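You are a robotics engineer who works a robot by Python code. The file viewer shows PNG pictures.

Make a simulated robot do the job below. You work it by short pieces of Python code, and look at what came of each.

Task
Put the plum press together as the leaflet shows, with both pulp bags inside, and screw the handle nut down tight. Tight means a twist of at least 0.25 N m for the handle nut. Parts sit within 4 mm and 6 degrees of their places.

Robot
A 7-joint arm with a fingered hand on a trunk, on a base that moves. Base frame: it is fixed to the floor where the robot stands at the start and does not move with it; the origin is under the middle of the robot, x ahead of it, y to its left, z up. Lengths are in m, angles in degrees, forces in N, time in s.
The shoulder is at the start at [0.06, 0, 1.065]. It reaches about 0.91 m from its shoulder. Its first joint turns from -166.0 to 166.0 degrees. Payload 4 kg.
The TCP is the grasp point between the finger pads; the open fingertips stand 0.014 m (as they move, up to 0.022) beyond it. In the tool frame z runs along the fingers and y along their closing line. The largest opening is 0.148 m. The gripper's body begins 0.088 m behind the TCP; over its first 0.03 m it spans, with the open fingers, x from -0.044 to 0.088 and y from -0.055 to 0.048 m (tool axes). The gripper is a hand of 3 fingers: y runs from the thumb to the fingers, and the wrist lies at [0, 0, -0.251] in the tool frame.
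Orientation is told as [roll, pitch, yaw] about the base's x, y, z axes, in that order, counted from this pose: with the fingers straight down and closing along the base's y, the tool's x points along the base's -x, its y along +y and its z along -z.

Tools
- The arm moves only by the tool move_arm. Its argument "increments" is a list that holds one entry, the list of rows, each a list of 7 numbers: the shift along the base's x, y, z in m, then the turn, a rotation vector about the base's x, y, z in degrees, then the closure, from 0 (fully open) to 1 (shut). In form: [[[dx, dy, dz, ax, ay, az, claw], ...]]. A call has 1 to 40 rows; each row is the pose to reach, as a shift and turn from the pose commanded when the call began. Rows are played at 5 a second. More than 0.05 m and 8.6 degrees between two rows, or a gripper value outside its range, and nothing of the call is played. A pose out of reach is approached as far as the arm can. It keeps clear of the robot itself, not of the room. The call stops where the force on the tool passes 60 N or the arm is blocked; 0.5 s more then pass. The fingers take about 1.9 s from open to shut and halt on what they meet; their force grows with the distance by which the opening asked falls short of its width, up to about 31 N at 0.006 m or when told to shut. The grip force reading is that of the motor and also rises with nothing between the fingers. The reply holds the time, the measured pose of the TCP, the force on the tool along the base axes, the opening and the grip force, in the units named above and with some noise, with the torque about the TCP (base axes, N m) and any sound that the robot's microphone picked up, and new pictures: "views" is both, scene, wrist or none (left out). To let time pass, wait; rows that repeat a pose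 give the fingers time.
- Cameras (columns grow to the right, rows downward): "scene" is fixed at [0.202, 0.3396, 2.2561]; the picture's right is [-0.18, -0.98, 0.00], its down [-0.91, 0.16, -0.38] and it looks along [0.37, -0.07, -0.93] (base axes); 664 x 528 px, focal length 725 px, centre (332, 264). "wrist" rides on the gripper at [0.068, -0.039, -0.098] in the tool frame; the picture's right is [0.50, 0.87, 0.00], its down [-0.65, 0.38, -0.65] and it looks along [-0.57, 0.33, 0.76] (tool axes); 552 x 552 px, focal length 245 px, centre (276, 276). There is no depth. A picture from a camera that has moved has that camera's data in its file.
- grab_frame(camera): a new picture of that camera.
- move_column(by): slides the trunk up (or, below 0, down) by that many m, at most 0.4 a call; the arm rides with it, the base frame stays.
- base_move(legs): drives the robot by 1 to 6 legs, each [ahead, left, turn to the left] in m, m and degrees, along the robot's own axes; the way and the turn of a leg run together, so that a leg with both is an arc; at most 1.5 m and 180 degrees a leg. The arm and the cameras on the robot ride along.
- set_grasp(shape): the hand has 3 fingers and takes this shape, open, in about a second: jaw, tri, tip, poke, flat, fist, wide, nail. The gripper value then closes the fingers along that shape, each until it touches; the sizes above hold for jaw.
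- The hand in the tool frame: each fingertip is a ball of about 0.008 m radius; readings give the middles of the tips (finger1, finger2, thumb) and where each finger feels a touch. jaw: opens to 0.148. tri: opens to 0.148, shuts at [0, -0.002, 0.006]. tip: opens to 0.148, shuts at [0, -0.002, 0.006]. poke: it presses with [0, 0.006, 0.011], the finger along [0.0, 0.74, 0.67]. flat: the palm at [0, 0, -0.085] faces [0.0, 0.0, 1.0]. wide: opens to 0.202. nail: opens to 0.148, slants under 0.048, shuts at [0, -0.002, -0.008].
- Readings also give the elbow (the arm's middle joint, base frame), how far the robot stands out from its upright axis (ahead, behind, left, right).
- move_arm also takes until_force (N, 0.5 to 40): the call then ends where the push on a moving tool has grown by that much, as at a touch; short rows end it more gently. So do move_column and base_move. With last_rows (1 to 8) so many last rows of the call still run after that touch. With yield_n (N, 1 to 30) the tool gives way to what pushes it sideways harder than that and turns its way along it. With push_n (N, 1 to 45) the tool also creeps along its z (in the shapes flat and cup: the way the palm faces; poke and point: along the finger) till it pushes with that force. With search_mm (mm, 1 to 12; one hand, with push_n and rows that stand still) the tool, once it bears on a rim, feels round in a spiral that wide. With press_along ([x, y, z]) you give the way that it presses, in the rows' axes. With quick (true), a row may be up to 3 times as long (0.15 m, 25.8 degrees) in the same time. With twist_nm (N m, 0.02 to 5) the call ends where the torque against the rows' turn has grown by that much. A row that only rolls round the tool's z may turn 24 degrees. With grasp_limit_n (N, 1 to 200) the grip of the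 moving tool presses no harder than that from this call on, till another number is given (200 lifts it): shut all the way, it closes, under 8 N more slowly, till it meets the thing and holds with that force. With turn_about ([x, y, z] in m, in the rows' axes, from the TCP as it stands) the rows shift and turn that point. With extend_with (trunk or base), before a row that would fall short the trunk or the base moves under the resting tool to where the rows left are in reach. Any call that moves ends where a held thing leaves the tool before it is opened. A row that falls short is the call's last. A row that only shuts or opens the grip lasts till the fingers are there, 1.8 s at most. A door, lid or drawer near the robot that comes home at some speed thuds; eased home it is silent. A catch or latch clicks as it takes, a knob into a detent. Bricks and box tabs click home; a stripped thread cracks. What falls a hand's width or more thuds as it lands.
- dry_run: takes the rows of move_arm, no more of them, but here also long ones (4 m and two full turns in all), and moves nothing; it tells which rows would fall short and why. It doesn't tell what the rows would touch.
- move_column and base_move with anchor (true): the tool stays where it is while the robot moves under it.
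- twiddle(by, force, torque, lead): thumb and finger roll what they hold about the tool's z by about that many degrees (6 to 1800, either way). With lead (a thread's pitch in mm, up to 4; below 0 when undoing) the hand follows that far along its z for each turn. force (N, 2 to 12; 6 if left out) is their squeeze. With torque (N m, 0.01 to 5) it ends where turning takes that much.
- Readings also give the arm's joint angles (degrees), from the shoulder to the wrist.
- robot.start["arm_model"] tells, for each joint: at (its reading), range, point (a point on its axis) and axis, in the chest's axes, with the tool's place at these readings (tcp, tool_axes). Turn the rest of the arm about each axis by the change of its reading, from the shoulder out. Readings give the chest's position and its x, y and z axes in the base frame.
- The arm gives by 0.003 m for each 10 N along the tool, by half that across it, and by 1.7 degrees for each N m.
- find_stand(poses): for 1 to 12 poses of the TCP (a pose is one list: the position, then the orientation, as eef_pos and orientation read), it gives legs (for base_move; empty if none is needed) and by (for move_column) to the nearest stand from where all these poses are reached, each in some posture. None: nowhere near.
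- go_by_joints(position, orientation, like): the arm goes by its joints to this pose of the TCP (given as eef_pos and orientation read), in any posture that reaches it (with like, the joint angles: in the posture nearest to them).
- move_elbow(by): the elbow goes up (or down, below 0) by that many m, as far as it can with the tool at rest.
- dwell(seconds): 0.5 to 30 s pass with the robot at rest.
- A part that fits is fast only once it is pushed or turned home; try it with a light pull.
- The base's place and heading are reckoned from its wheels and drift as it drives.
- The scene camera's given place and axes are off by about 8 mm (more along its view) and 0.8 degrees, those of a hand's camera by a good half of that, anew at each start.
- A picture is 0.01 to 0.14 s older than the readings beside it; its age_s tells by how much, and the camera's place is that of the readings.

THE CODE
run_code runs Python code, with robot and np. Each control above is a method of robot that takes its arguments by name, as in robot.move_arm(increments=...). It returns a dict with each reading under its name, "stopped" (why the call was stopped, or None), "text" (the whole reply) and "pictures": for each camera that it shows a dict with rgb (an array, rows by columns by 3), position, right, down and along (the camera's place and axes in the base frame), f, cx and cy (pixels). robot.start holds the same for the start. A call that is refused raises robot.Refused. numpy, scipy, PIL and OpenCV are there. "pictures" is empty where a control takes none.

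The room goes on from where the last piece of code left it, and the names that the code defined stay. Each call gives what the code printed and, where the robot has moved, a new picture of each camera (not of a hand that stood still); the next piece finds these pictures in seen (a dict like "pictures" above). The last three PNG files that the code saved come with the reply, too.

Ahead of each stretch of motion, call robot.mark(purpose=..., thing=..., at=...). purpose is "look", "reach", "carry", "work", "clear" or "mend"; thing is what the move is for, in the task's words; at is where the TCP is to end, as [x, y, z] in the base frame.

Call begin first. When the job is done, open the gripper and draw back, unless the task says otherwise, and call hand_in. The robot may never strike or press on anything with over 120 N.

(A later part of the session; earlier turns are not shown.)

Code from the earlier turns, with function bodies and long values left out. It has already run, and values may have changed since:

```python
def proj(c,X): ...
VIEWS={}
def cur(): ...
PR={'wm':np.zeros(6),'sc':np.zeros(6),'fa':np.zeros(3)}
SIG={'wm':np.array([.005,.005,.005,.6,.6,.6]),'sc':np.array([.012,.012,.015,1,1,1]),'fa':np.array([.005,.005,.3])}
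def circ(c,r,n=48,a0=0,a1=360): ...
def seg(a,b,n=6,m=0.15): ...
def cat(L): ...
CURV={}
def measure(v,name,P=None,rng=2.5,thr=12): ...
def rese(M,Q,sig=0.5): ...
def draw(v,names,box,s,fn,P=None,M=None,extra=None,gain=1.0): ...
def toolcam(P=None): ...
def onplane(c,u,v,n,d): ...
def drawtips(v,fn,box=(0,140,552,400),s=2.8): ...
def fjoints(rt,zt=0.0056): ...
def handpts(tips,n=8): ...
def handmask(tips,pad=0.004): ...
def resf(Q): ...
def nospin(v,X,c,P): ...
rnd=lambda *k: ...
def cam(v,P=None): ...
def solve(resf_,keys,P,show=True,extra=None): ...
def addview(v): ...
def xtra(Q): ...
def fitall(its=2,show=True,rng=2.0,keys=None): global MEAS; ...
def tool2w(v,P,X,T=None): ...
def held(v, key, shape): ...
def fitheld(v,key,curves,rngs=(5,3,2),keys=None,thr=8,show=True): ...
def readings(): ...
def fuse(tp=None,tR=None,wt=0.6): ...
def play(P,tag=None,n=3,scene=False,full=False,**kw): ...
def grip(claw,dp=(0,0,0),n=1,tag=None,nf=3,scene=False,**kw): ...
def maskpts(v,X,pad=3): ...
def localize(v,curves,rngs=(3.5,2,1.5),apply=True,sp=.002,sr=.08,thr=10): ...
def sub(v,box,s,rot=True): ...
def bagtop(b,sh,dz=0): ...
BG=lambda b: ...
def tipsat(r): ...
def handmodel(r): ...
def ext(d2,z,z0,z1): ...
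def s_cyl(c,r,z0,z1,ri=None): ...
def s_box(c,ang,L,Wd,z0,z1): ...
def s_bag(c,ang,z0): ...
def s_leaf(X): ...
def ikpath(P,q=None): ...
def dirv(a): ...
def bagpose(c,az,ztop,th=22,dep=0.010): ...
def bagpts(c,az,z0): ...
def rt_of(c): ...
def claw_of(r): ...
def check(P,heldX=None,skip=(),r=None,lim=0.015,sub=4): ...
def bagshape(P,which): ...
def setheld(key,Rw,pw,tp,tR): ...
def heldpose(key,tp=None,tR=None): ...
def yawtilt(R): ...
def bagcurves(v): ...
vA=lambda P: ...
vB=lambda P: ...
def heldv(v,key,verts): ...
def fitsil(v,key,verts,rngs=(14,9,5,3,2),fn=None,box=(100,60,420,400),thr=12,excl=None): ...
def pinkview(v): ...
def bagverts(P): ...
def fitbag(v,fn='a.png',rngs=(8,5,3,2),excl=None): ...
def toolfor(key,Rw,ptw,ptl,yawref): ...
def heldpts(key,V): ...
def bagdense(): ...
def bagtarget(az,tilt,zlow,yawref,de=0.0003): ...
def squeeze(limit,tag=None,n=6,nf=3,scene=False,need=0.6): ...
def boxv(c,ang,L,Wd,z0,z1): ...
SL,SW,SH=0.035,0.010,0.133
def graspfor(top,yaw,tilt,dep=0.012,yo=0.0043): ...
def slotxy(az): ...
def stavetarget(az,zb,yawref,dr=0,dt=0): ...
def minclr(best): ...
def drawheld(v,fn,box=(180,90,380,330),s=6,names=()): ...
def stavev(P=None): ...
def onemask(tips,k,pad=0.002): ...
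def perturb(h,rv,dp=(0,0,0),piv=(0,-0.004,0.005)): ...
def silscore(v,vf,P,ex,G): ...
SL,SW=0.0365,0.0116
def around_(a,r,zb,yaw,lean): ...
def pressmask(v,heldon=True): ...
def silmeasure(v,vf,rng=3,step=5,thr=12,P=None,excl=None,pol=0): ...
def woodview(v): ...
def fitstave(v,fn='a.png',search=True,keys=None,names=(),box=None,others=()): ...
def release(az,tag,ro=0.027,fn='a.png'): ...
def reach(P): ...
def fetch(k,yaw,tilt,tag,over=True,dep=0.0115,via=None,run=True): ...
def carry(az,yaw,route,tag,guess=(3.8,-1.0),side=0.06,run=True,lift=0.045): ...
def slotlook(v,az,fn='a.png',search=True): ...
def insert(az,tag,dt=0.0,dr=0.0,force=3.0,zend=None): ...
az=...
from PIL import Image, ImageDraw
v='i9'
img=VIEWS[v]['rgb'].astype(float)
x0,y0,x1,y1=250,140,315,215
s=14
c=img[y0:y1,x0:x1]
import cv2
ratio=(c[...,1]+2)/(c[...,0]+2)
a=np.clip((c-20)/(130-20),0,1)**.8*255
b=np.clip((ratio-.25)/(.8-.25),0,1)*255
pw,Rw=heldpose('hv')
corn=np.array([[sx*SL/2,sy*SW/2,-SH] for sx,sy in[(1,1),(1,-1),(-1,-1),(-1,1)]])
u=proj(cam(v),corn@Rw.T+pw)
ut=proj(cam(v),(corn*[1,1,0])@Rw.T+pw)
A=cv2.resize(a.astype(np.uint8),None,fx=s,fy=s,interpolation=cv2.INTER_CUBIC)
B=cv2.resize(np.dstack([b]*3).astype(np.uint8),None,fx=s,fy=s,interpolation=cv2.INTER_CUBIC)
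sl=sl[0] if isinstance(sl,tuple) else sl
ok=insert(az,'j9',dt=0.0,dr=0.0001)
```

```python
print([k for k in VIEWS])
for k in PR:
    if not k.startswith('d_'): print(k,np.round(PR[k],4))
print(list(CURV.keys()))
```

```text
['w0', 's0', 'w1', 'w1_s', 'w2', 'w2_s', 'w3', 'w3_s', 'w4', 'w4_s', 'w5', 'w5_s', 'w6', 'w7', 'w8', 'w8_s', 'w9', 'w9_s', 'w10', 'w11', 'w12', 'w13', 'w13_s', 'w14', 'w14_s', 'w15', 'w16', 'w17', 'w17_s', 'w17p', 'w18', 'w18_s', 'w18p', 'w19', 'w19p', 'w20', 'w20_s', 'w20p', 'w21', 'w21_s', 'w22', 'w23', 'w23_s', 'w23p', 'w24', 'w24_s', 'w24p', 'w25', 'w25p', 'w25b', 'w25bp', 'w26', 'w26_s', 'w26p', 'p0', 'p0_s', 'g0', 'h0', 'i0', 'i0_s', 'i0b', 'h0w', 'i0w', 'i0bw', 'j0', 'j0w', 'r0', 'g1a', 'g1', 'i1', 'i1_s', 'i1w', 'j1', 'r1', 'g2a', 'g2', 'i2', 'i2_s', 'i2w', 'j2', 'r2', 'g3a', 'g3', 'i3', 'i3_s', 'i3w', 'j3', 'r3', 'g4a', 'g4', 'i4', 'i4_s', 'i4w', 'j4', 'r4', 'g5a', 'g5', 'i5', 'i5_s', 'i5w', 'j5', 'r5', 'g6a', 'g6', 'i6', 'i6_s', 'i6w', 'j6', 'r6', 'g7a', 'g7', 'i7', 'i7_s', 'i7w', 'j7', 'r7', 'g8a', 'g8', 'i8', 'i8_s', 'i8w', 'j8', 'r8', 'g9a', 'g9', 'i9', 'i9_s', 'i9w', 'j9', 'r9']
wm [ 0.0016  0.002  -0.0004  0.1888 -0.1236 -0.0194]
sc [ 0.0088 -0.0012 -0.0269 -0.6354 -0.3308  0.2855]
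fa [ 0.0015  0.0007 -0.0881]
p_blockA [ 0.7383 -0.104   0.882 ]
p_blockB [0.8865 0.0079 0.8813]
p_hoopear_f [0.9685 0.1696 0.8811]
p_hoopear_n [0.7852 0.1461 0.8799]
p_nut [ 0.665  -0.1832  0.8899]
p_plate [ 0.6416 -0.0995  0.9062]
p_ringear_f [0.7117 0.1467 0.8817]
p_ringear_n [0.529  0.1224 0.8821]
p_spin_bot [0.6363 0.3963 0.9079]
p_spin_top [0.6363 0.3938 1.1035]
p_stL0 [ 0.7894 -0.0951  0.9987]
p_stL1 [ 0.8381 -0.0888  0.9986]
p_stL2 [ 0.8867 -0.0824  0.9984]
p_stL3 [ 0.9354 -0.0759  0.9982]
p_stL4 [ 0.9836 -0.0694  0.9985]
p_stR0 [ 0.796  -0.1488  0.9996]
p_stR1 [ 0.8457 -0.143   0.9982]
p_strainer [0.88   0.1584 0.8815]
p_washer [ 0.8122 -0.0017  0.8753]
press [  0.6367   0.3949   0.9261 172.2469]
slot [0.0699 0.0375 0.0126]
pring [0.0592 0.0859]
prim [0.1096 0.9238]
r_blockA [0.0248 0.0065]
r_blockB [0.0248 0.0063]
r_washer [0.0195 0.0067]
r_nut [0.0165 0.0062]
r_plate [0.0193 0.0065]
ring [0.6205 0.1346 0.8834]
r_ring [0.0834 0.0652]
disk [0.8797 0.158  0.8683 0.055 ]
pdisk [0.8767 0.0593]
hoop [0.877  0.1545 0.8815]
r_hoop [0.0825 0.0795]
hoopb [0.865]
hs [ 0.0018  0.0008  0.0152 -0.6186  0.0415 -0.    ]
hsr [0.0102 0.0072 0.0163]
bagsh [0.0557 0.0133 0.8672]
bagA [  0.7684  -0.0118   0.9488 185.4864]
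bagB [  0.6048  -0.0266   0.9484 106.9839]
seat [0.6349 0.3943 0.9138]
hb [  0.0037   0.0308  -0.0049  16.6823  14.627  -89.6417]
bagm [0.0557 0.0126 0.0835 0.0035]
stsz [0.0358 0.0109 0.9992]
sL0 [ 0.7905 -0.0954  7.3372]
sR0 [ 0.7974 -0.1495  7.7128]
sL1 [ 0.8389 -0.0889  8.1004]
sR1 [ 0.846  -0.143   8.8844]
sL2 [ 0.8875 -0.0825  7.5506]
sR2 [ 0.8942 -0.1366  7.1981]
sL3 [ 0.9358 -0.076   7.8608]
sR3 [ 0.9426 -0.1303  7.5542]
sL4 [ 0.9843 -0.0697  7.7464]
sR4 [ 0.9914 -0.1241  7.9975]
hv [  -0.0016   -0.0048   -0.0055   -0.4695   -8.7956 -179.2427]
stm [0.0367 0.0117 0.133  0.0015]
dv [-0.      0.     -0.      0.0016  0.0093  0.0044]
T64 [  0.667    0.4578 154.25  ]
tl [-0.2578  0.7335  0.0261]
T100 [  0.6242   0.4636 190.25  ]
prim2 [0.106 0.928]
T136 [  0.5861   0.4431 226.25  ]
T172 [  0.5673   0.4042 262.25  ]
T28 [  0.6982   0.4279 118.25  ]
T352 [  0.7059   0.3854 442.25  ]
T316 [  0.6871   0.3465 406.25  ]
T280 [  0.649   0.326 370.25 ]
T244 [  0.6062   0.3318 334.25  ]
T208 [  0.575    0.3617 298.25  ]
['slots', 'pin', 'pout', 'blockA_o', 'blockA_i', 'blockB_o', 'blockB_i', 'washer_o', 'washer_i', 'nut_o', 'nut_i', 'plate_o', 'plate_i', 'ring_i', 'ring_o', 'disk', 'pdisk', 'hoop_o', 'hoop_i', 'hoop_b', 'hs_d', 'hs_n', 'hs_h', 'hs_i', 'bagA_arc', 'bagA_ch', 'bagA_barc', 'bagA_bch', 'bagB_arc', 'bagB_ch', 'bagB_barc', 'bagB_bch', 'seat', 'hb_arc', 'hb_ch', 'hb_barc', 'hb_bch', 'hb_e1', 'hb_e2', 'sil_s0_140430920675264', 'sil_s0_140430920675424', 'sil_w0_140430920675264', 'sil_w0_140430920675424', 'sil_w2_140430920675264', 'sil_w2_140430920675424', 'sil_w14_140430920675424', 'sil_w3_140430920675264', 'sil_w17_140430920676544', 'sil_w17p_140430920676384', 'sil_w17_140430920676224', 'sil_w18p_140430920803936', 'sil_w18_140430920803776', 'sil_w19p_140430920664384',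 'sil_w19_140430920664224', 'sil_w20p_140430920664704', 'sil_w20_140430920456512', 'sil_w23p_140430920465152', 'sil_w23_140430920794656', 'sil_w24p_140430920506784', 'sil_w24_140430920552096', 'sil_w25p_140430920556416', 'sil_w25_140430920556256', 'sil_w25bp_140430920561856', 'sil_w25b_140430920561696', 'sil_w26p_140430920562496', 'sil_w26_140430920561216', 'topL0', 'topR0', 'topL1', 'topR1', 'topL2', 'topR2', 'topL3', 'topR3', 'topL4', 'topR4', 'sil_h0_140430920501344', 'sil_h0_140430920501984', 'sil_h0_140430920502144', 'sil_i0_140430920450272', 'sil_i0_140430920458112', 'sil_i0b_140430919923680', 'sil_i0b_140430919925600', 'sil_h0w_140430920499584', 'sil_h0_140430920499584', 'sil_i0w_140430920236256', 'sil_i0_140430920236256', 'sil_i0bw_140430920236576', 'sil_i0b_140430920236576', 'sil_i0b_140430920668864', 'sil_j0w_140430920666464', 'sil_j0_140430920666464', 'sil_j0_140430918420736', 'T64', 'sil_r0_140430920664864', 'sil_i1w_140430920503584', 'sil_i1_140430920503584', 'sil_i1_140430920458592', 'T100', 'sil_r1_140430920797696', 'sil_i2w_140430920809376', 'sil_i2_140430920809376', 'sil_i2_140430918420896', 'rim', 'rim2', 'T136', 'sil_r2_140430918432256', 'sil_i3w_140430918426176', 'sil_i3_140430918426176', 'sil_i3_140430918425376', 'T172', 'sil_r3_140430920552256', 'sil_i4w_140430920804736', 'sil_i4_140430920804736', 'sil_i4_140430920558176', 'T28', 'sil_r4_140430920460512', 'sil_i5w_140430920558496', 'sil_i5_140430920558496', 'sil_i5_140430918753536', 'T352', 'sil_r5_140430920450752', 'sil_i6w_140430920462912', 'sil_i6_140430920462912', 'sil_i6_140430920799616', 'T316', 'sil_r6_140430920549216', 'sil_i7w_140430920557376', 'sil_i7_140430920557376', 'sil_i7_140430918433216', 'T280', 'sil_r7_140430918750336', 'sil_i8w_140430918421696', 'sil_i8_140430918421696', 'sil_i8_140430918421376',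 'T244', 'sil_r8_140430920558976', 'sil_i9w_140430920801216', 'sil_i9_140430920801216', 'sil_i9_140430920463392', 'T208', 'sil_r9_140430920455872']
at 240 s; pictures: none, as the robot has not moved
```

```python
def tile(views,X,size=330,ncol=4,fn='a.png',names=(),pad=8,extra=None):
    ims=[]
    for v in views:
        c=cam(v);
        if ((X-c['position'])@c['along']).min()<0.02: continue
        u=proj(c,X);lo=u.min(0)-pad;hi=u.max(0)+pad;m=(lo+hi)/2;h=(hi-lo).max()/2
        H,W=VIEWS[v]['rgb'].shape[:2]
        if not(0<m[0]<W and 0<m[1]<H):continue
        draw(v,list(names),(m[0]-h,m[1]-h,m[0]+h,m[1]+h),size/(2*h),'/tmp/_t.jpg',extra=extra)
        im=Image.open('/tmp/_t.jpg').convert('RGB').resize((size,size));ImageDraw.Draw(im).text((size-50,size-15),v,fill=(255,0,255));ims.append(im)
    n=len(ims);o=Image.new('RGB',(size*ncol,size*((n+ncol-1)//ncol)))
    for i,im in enumerate(ims):o.paste(im,(i%ncol*size,i//ncol*size))
    o.save(fn)
X=circ([0.877,0.157,0.873],0.1)[0]
tile(['w2','w3','w4','w5','w6','w7','w8','w21','w23','h0','i7','r7'],X,440,4)
X=circ([0.6205,0.1346,0.875],0.1)[0]
tile(['w0','w1','w2','w3','w8','w13','w14','w21','i8','r8','j8','g9'],X,440,4,fn='b.png')
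```

```text
at 240 s; pictures: a.png, b.png
```

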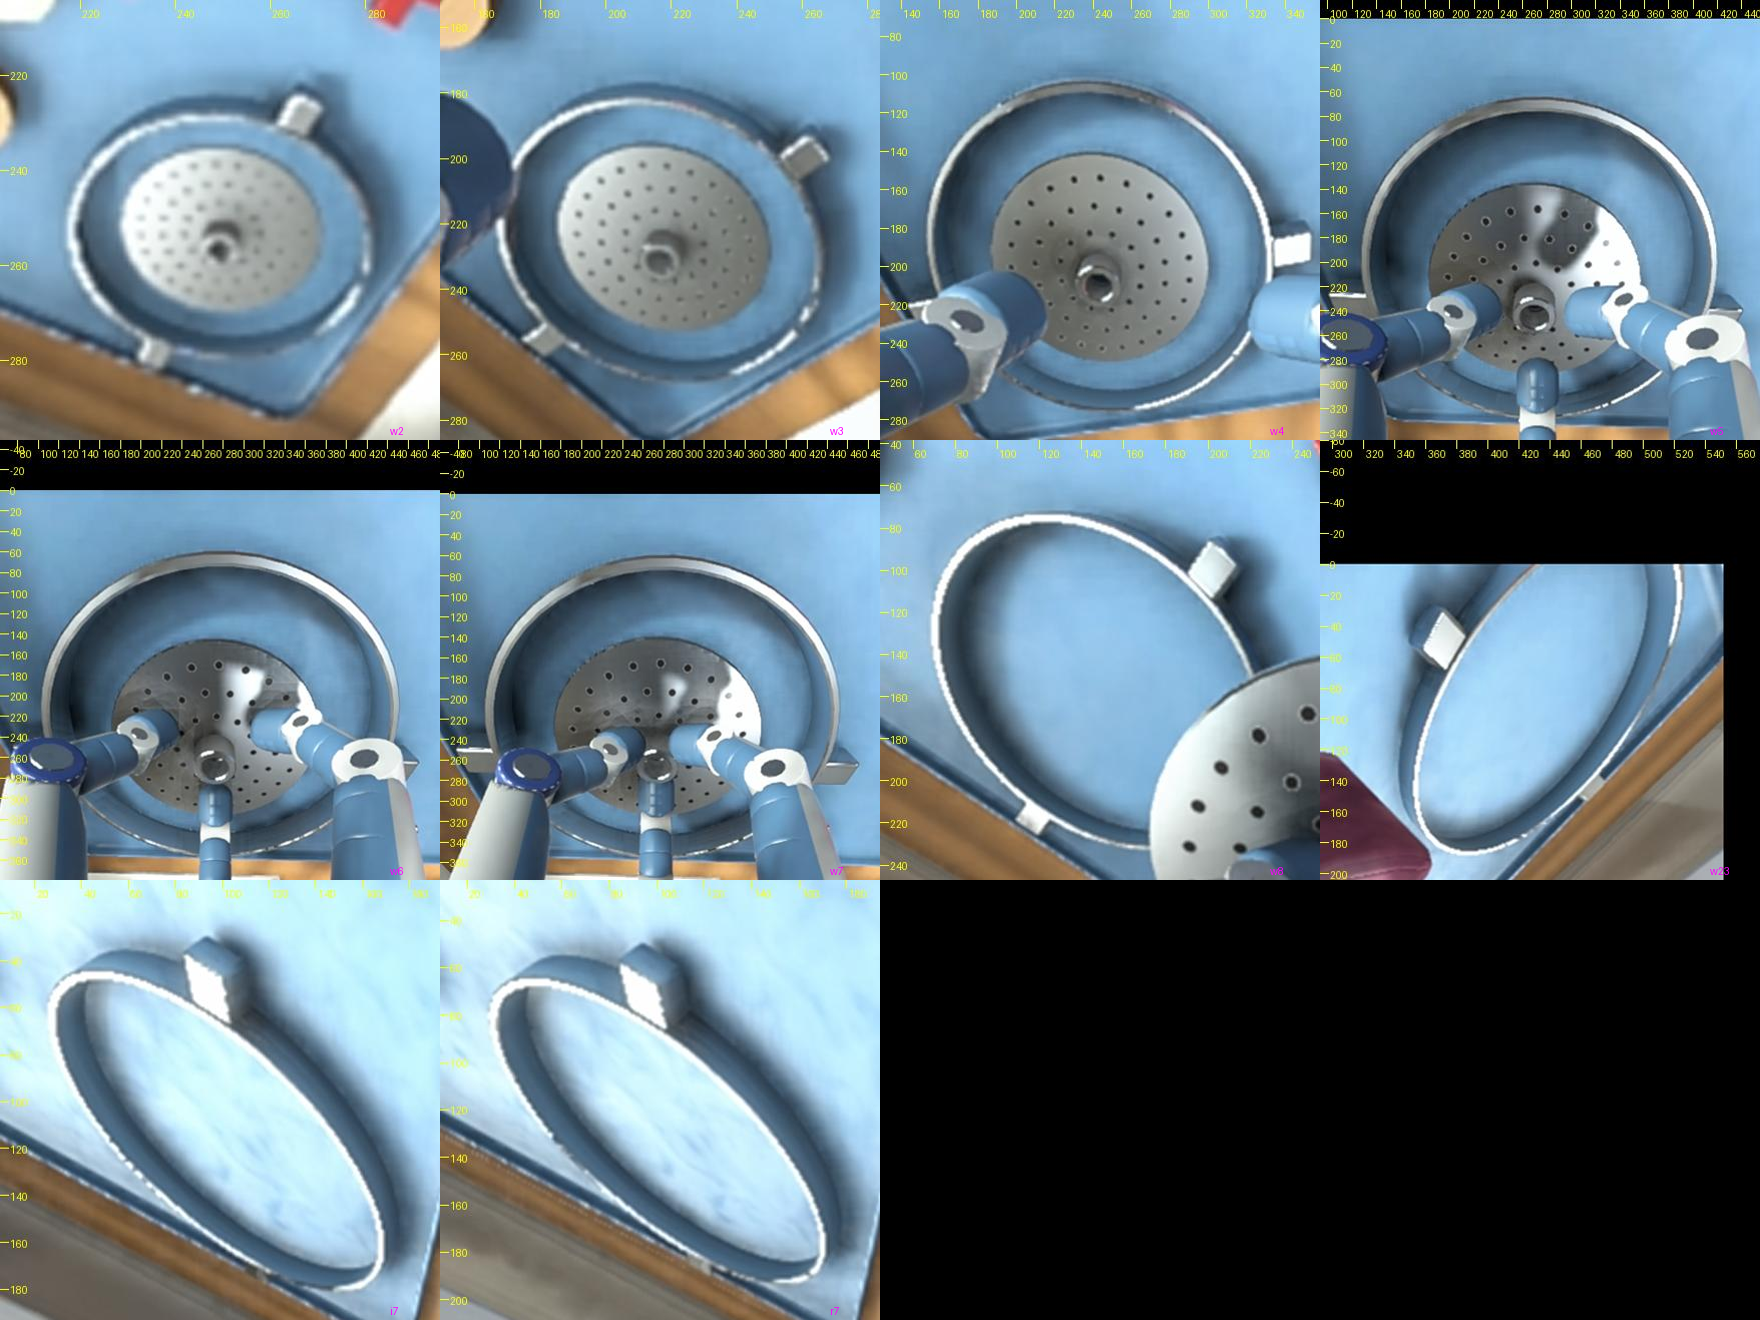

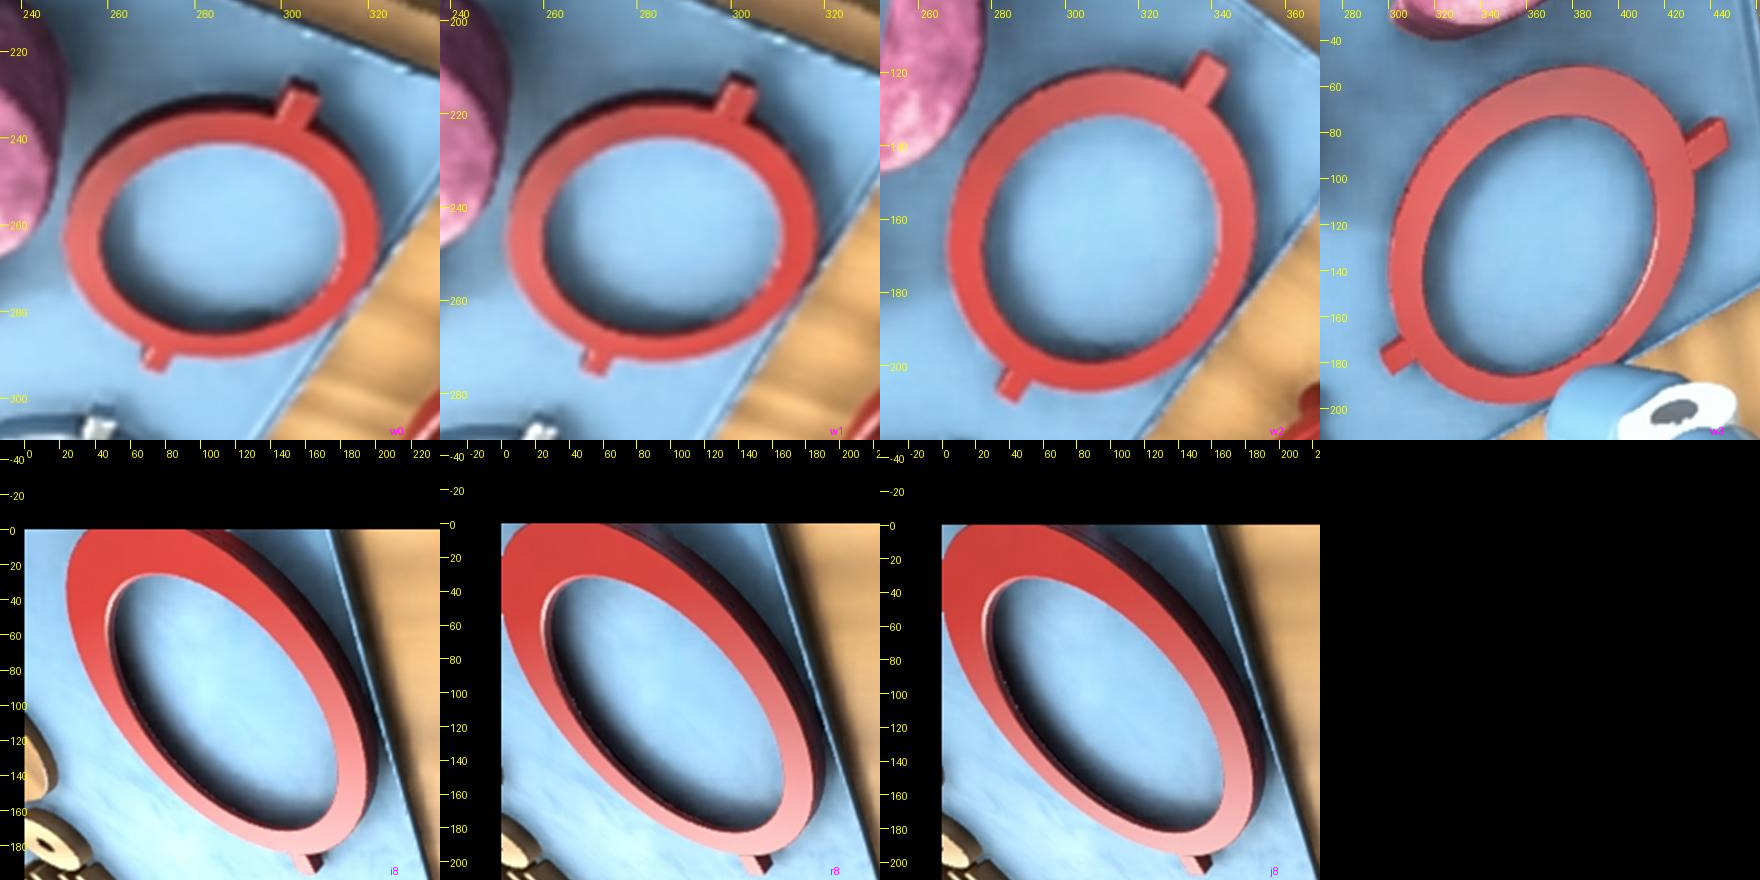

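```python
PR['hoop']=np.array([0.8790,0.158,0.8815]);PR['r_hoop']=np.array([0.084,0.080])
CURV['hoop_o']=dict(f=lambda P:circ(P['hoop'],P['r_hoop'][0],96));CURV['hoop_i']=dict(f=lambda P:circ(P['hoop'],P['r_hoop'][1],96))
X=circ([0.877,0.157,0.873],0.095)[0]
tile(['w4','w5','w7','w8','i7','w23'],X,620,3,names=['hoop_o','hoop_i'])
for v in ['w4','w5','w6','w7','w8','i7','w23','r7']: print(v,PR.get('d_'+v),VIEWS[v]['tp'])
```

```text
w4 [ 0.0002  0.001   0.0004  0.0155 -0.0033 -0.0221] [0.8493 0.1327 1.001 ]
w5 [ 0.0002  0.     -0.0005  0.0024 -0.0025 -0.0001] [0.8787 0.1539 0.9105]
w6 [ 0.001  -0.0002  0.0008  0.0062  0.001  -0.0003] [0.8792 0.1555 0.8831]
w7 None [0.8799 0.1563 0.8841]
w8 [ 0.0001  0.0003 -0.0016 -0.0699 -0.07   -0.0229] [0.7603 0.2289 1.0731]
i7 [-0.0003  0.0002  0.0009 -0.0091 -0.0179  0.0266] [0.6449 0.3315 1.0576]
w23 None [0.7216 0.0264 1.0129]
r7 [-0.      0.0004  0.0009 -0.0024 -0.0249 -0.0015] [0.6435 0.3271 1.0345]
at 240 s; pictures: a.png
```

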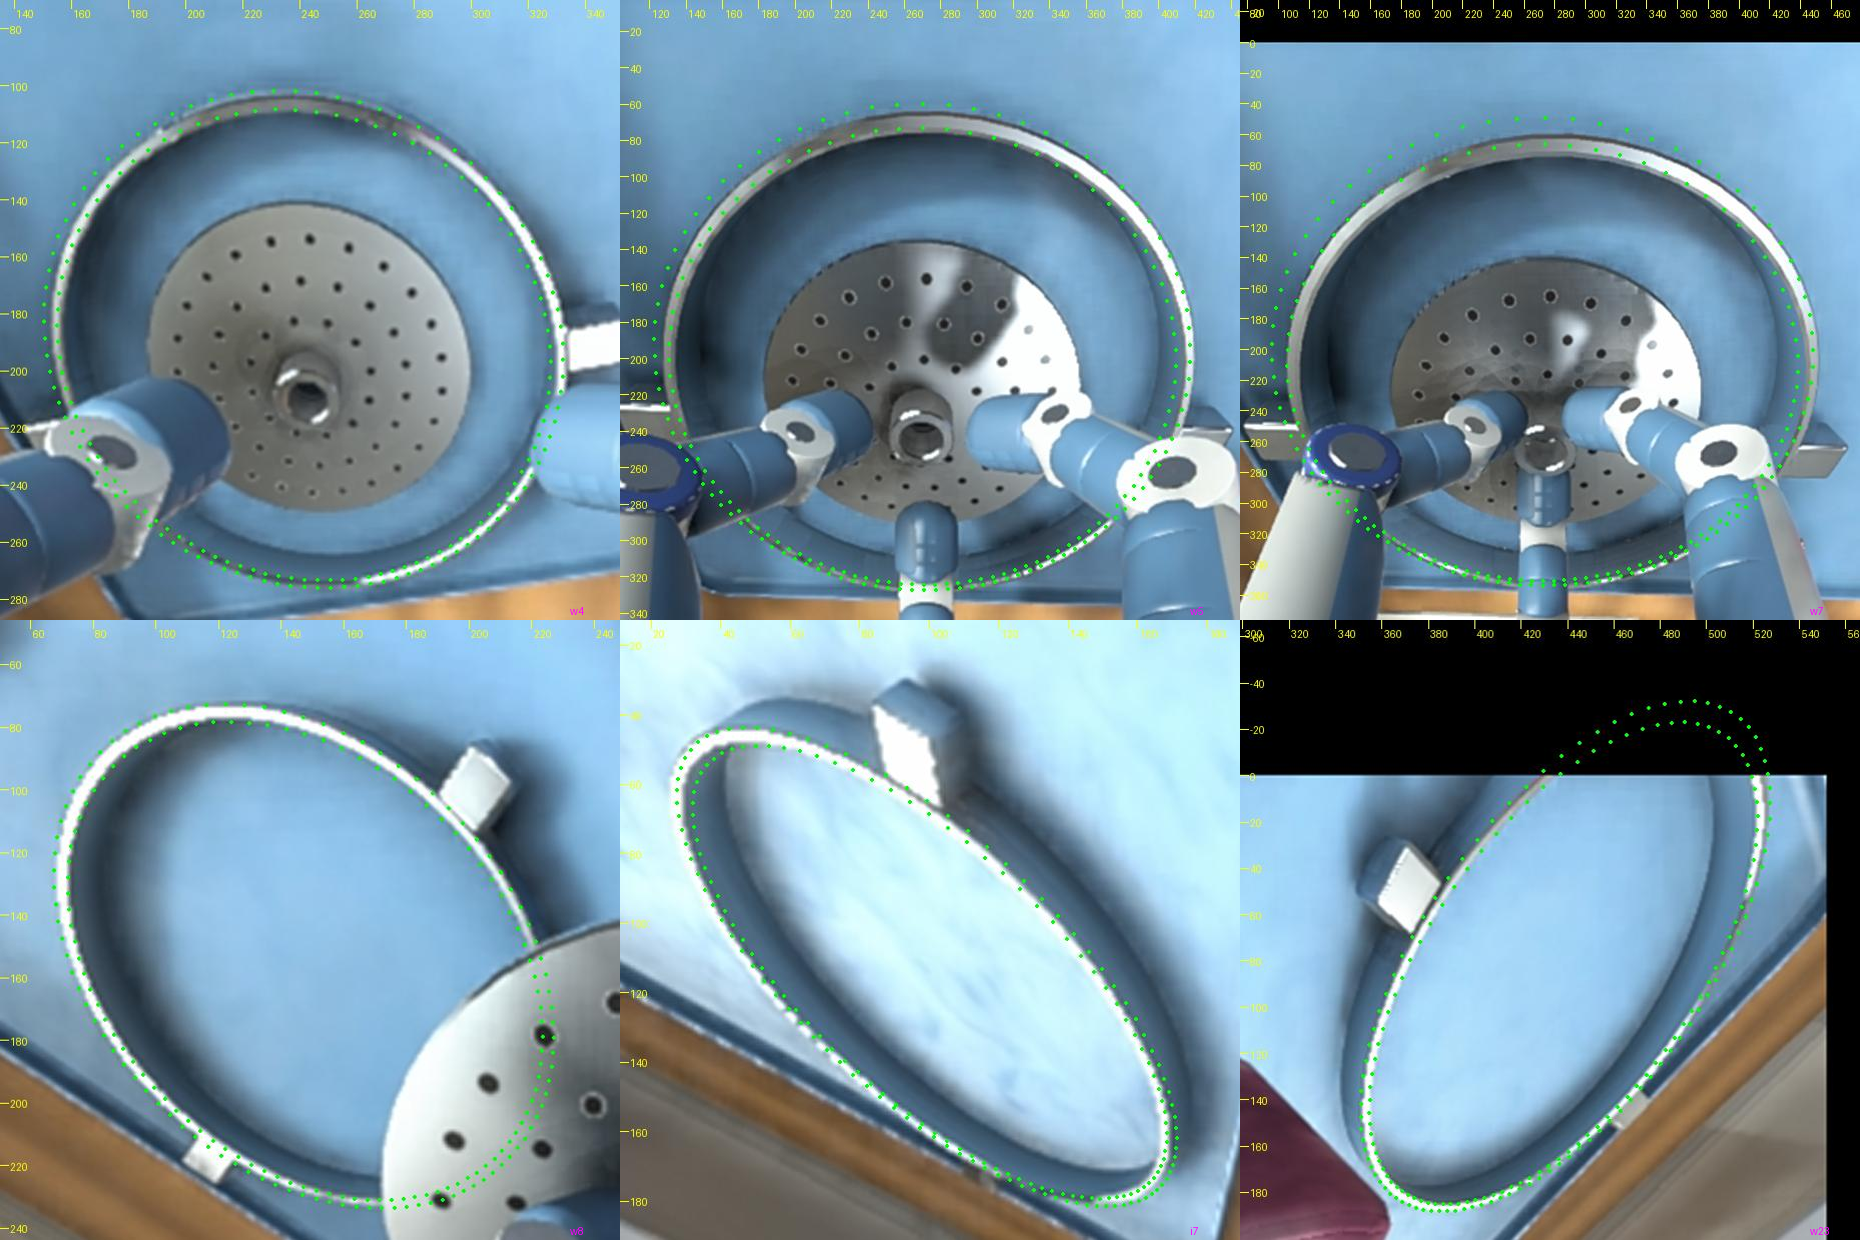

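```python
PR['hoop']=np.array([0.8775,0.158,0.8812]);PR['r_hoop']=np.array([0.0828,0.0797]);PR['hoopb']=np.array([0.8655])
CURV['hoop_o']=dict(f=lambda P:circ(P['hoop'],P['r_hoop'][0],96),pol=-1);CURV['hoop_i']=dict(f=lambda P:circ(P['hoop'],P['r_hoop'][1],96),pol=1)
CURV['hoop_b']=dict(f=lambda P:circ([*P['hoop'][:2],P['hoopb'][0]],P['r_hoop'][1],96),side=-1,pol=-1)
CURV['hoop_ob']=dict(f=lambda P:circ([*P['hoop'][:2],P['hoopb'][0]],P['r_hoop'][0],96),side=1,pol=1)
vs=['w4','w5','w6','w7','w8','i7','r7','w23']
for v in vs:
    if 'd_'+v not in PR: PR['d_'+v]=np.zeros(6)
    SIG['d_'+v]=np.array([.0008]*3+[.08]*3)
d0={v:PR['d_'+v].copy() for v in vs}
sav={v:VIEWS[v].get('mask') for v in vs}
for v in vs:
    if v in('i7','r7'):VIEWS[v]['mask']=VIEWS[v]['hm']
for g in(4,3,2,1.5):
    M=[measure(v,n,rng=g,thr=14) for v in vs for n in('hoop_o','hoop_i')]+[measure(v,'hoop_b',rng=g,thr=5) for v in('i7','r7','w23','w5','w7')];M=[m for m in M if m['ok'].any()]
    solve(lambda Q:rese(M,Q,max(.6,g/3)),['hoop','r_hoop','hoopb']+['d_'+v for v in('w7','w23','w8','w6')],PR,show=['hoop','r_hoop','hoopb'])
print({m['v']+m['name']:(int(m['ok'].sum()),round(float(np.median(rese([m],PR,1))),2)) for m in M})
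tile(['w4','w5','w7','w8','i7','w23'],X,620,3,names=['hoop_o','hoop_i','hoop_b'])
```

```text
hoop [0.8771 0.1573 0.8837] +- [0.0001 0.0001 0.0001]
r_hoop [0.0821 0.0793] +- [0.0001 0.0001]
hoopb [0.865] +- [0.0002]
hoop [0.877  0.1573 0.8838] +- [0.0001 0.0001 0.0001]
r_hoop [0.0821 0.0793] +- [0.0001 0.0001]
hoopb [0.865] +- [0.0001]
hoop [0.8771 0.1573 0.8837] +- [0.     0.0001 0.0001]
r_hoop [0.0821 0.0792] +- [0. 0.]
hoopb [0.8651] +- [0.0001]
hoop [0.8772 0.1573 0.8837] +- [0.     0.     0.0001]
r_hoop [0.0821 0.0792] +- [0. 0.]
hoopb [0.8651] +- [0.0001]
{'w4hoop_o': (57, 0.17), 'w4hoop_i': (63, -0.54), 'w5hoop_o': (55, 0.45), 'w5hoop_i': (62, 0.05), 'w6hoop_o': (58, -0.03), 'w6hoop_i': (59, 0.03), 'w7hoop_o': (58, 0.0), 'w7hoop_i': (58, 0.09), 'w8hoop_o': (56, -0.12), 'w8hoop_i': (58, -0.05), 'i7hoop_o': (82, -0.45), 'i7hoop_i': (89, 0.24), 'r7hoop_o': (85, -0.43), 'r7hoop_i': (94, 0.1), 'w23hoop_o': (68, -0.11), 'w23hoop_i': (70, 0.1), 'i7hoop_b': (51, 0.03), 'r7hoop_b': (51, 0.25), 'w23hoop_b': (46, 0.08), 'w5hoop_b': (31, 0.2), 'w7hoop_b': (34, -0.11)}
at 240 s; pictures: a.png
```

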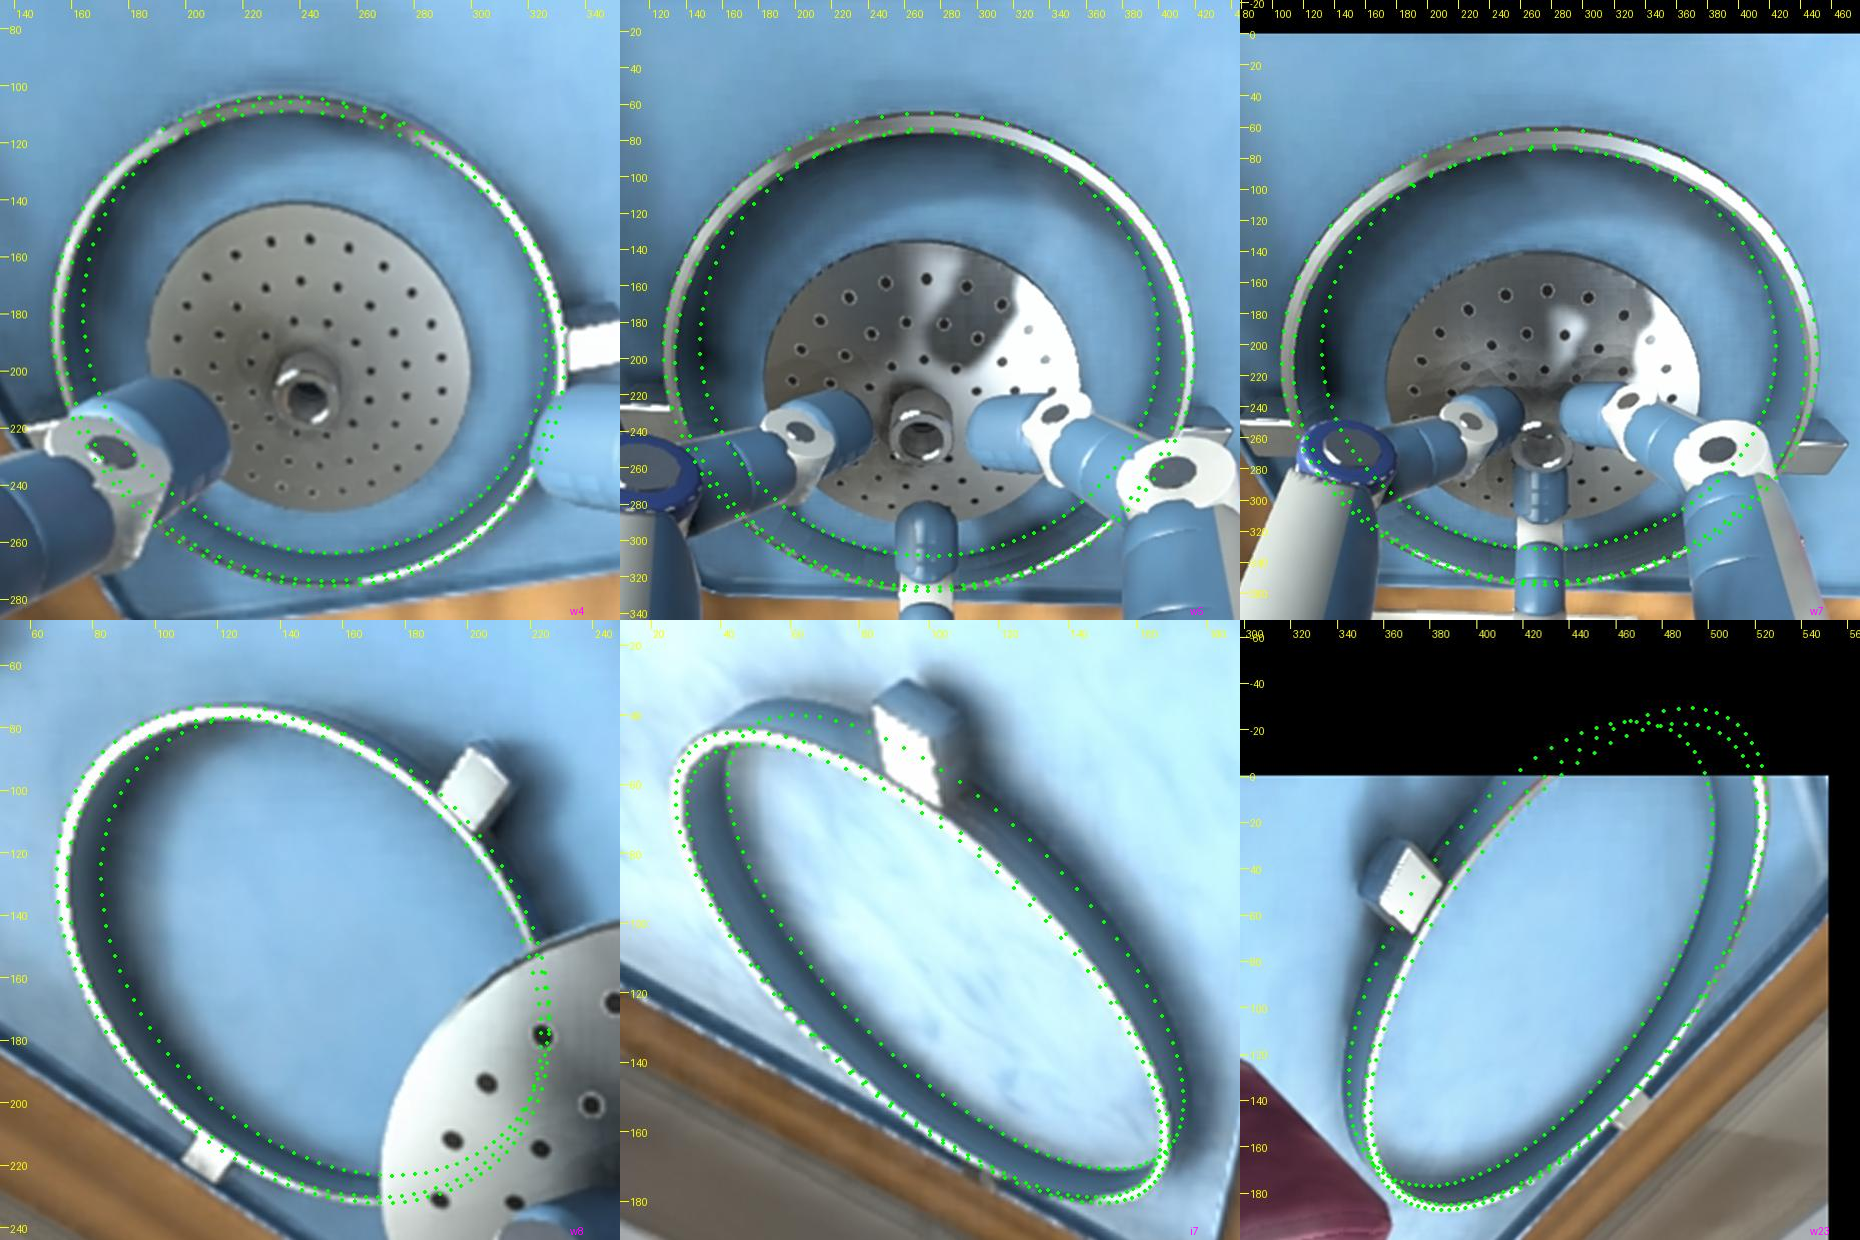

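```python
def earc(c,az,r0,r1,w,z):
    c=np.array([c[0],c[1],z]);e=dirv(az);t=dirv(az+90)*w/2
    return cat([seg(c+e*r0-t,c+e*r1-t,6,.18),seg(c+e*r1-t,c+e*r1+t,5,.22),seg(c+e*r1+t,c+e*r0+t,6,.18)])
PR['hear']=np.array([187.3,0.1015,0.0135,0.8810])
CURV['hear_n']=dict(f=lambda P:earc(P['hoop'],P['hear'][0],.0825,*P['hear'][1:]),pol=-1)
CURV['hear_f']=dict(f=lambda P:earc(P['hoop'],P['hear'][0]+180,.0825,*P['hear'][1:]),pol=-1)
for g in(3,2,1.5):
    M=[measure(v,n,rng=g,thr=20) for v in ['w3','w4','w8','i7','r7','w23','w7','w5'] for n in('hear_n','hear_f')];M=[m for m in M if m['ok'].any()]
    solve(lambda Q:rese(M,Q,max(.6,g/3)),['hear'],PR,show=g==1.5)
print({m['v']+m['name']:(int(m['ok'].sum()),round(float(np.median(rese([m],PR,1))),2)) for m in M})
e=PR['hear'];B=boxv(PR['hoop']+dirv(e[0])*(e[1]+.082)/2,e[0],e[1]-.082,e[2],0.8678,e[3])
tile(['w4','w7','w8','i7','r7','w23'],B,500,3,names=['hear_n','hoop_o'],extra=B)
PR['rear']=np.array([187.6,0.1025,0.0135,0.8815])
CURV['rear_n']=dict(f=lambda P:earc(P['ring'],P['rear'][0],.085,*P['rear'][1:]))
CURV['rear_f']=dict(f=lambda P:earc(P['ring'],P['rear'][0]+180,.085,*P['rear'][1:]))
CURV['ring_b']=dict(f=lambda P:circ([*P['ring'][:2],0.865],P['r_ring'][0],96),side=1)
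vs=['w2','w3','i8','r8','j8','r9','i9']
for v in vs[2:]:VIEWS[v]['mask']=VIEWS[v]['hm']
for g in(3,2,1.5):
    M=[measure(v,n,rng=g,thr=15) for v in vs for n in('rear_n','rear_f','ring_o','ring_i')];M=[m for m in M if m['ok'].any()]
    solve(lambda Q:rese(M,Q,max(.6,g/3)),['rear','ring','r_ring'],PR,show=g==1.5)
X=circ([0.6205,0.1346,0.875],0.1)[0]
tile(['w2','w3','i8','r8','i9','r9'],X,600,3,names=['rear_n','rear_f','ring_o','ring_i','ring_b'],fn='b.png')
```

```text
hear [187.556    0.1012   0.0145   0.8819] +- [0.0384 0.0001 0.0001 0.0001]
{'w3hear_n': (17, -0.41), 'w3hear_f': (17, -0.16), 'w4hear_n': (17, 0.74), 'w8hear_n': (17, 0.33), 'w8hear_f': (17, 0.26), 'i7hear_n': (17, -0.06), 'i7hear_f': (7, 0.32), 'r7hear_n': (17, 0.02), 'r7hear_f': (16, 0.04), 'w23hear_n': (17, -0.07), 'w23hear_f': (17, -0.76), 'w7hear_n': (5, -0.22), 'w7hear_f': (9, -0.18), 'w5hear_n': (6, 0.73), 'w5hear_f': (10, -0.35)}
rear [187.1614   0.1013   0.0148   0.8835] +- [0.0742 0.0001 0.0002 0.0002]
ring [0.6203 0.1345 0.8845] +- [0.0001 0.0001 0.0002]
r_ring [0.0832 0.0653] +- [0.0001 0.0001]
at 240 s; pictures: a.png, b.png
```

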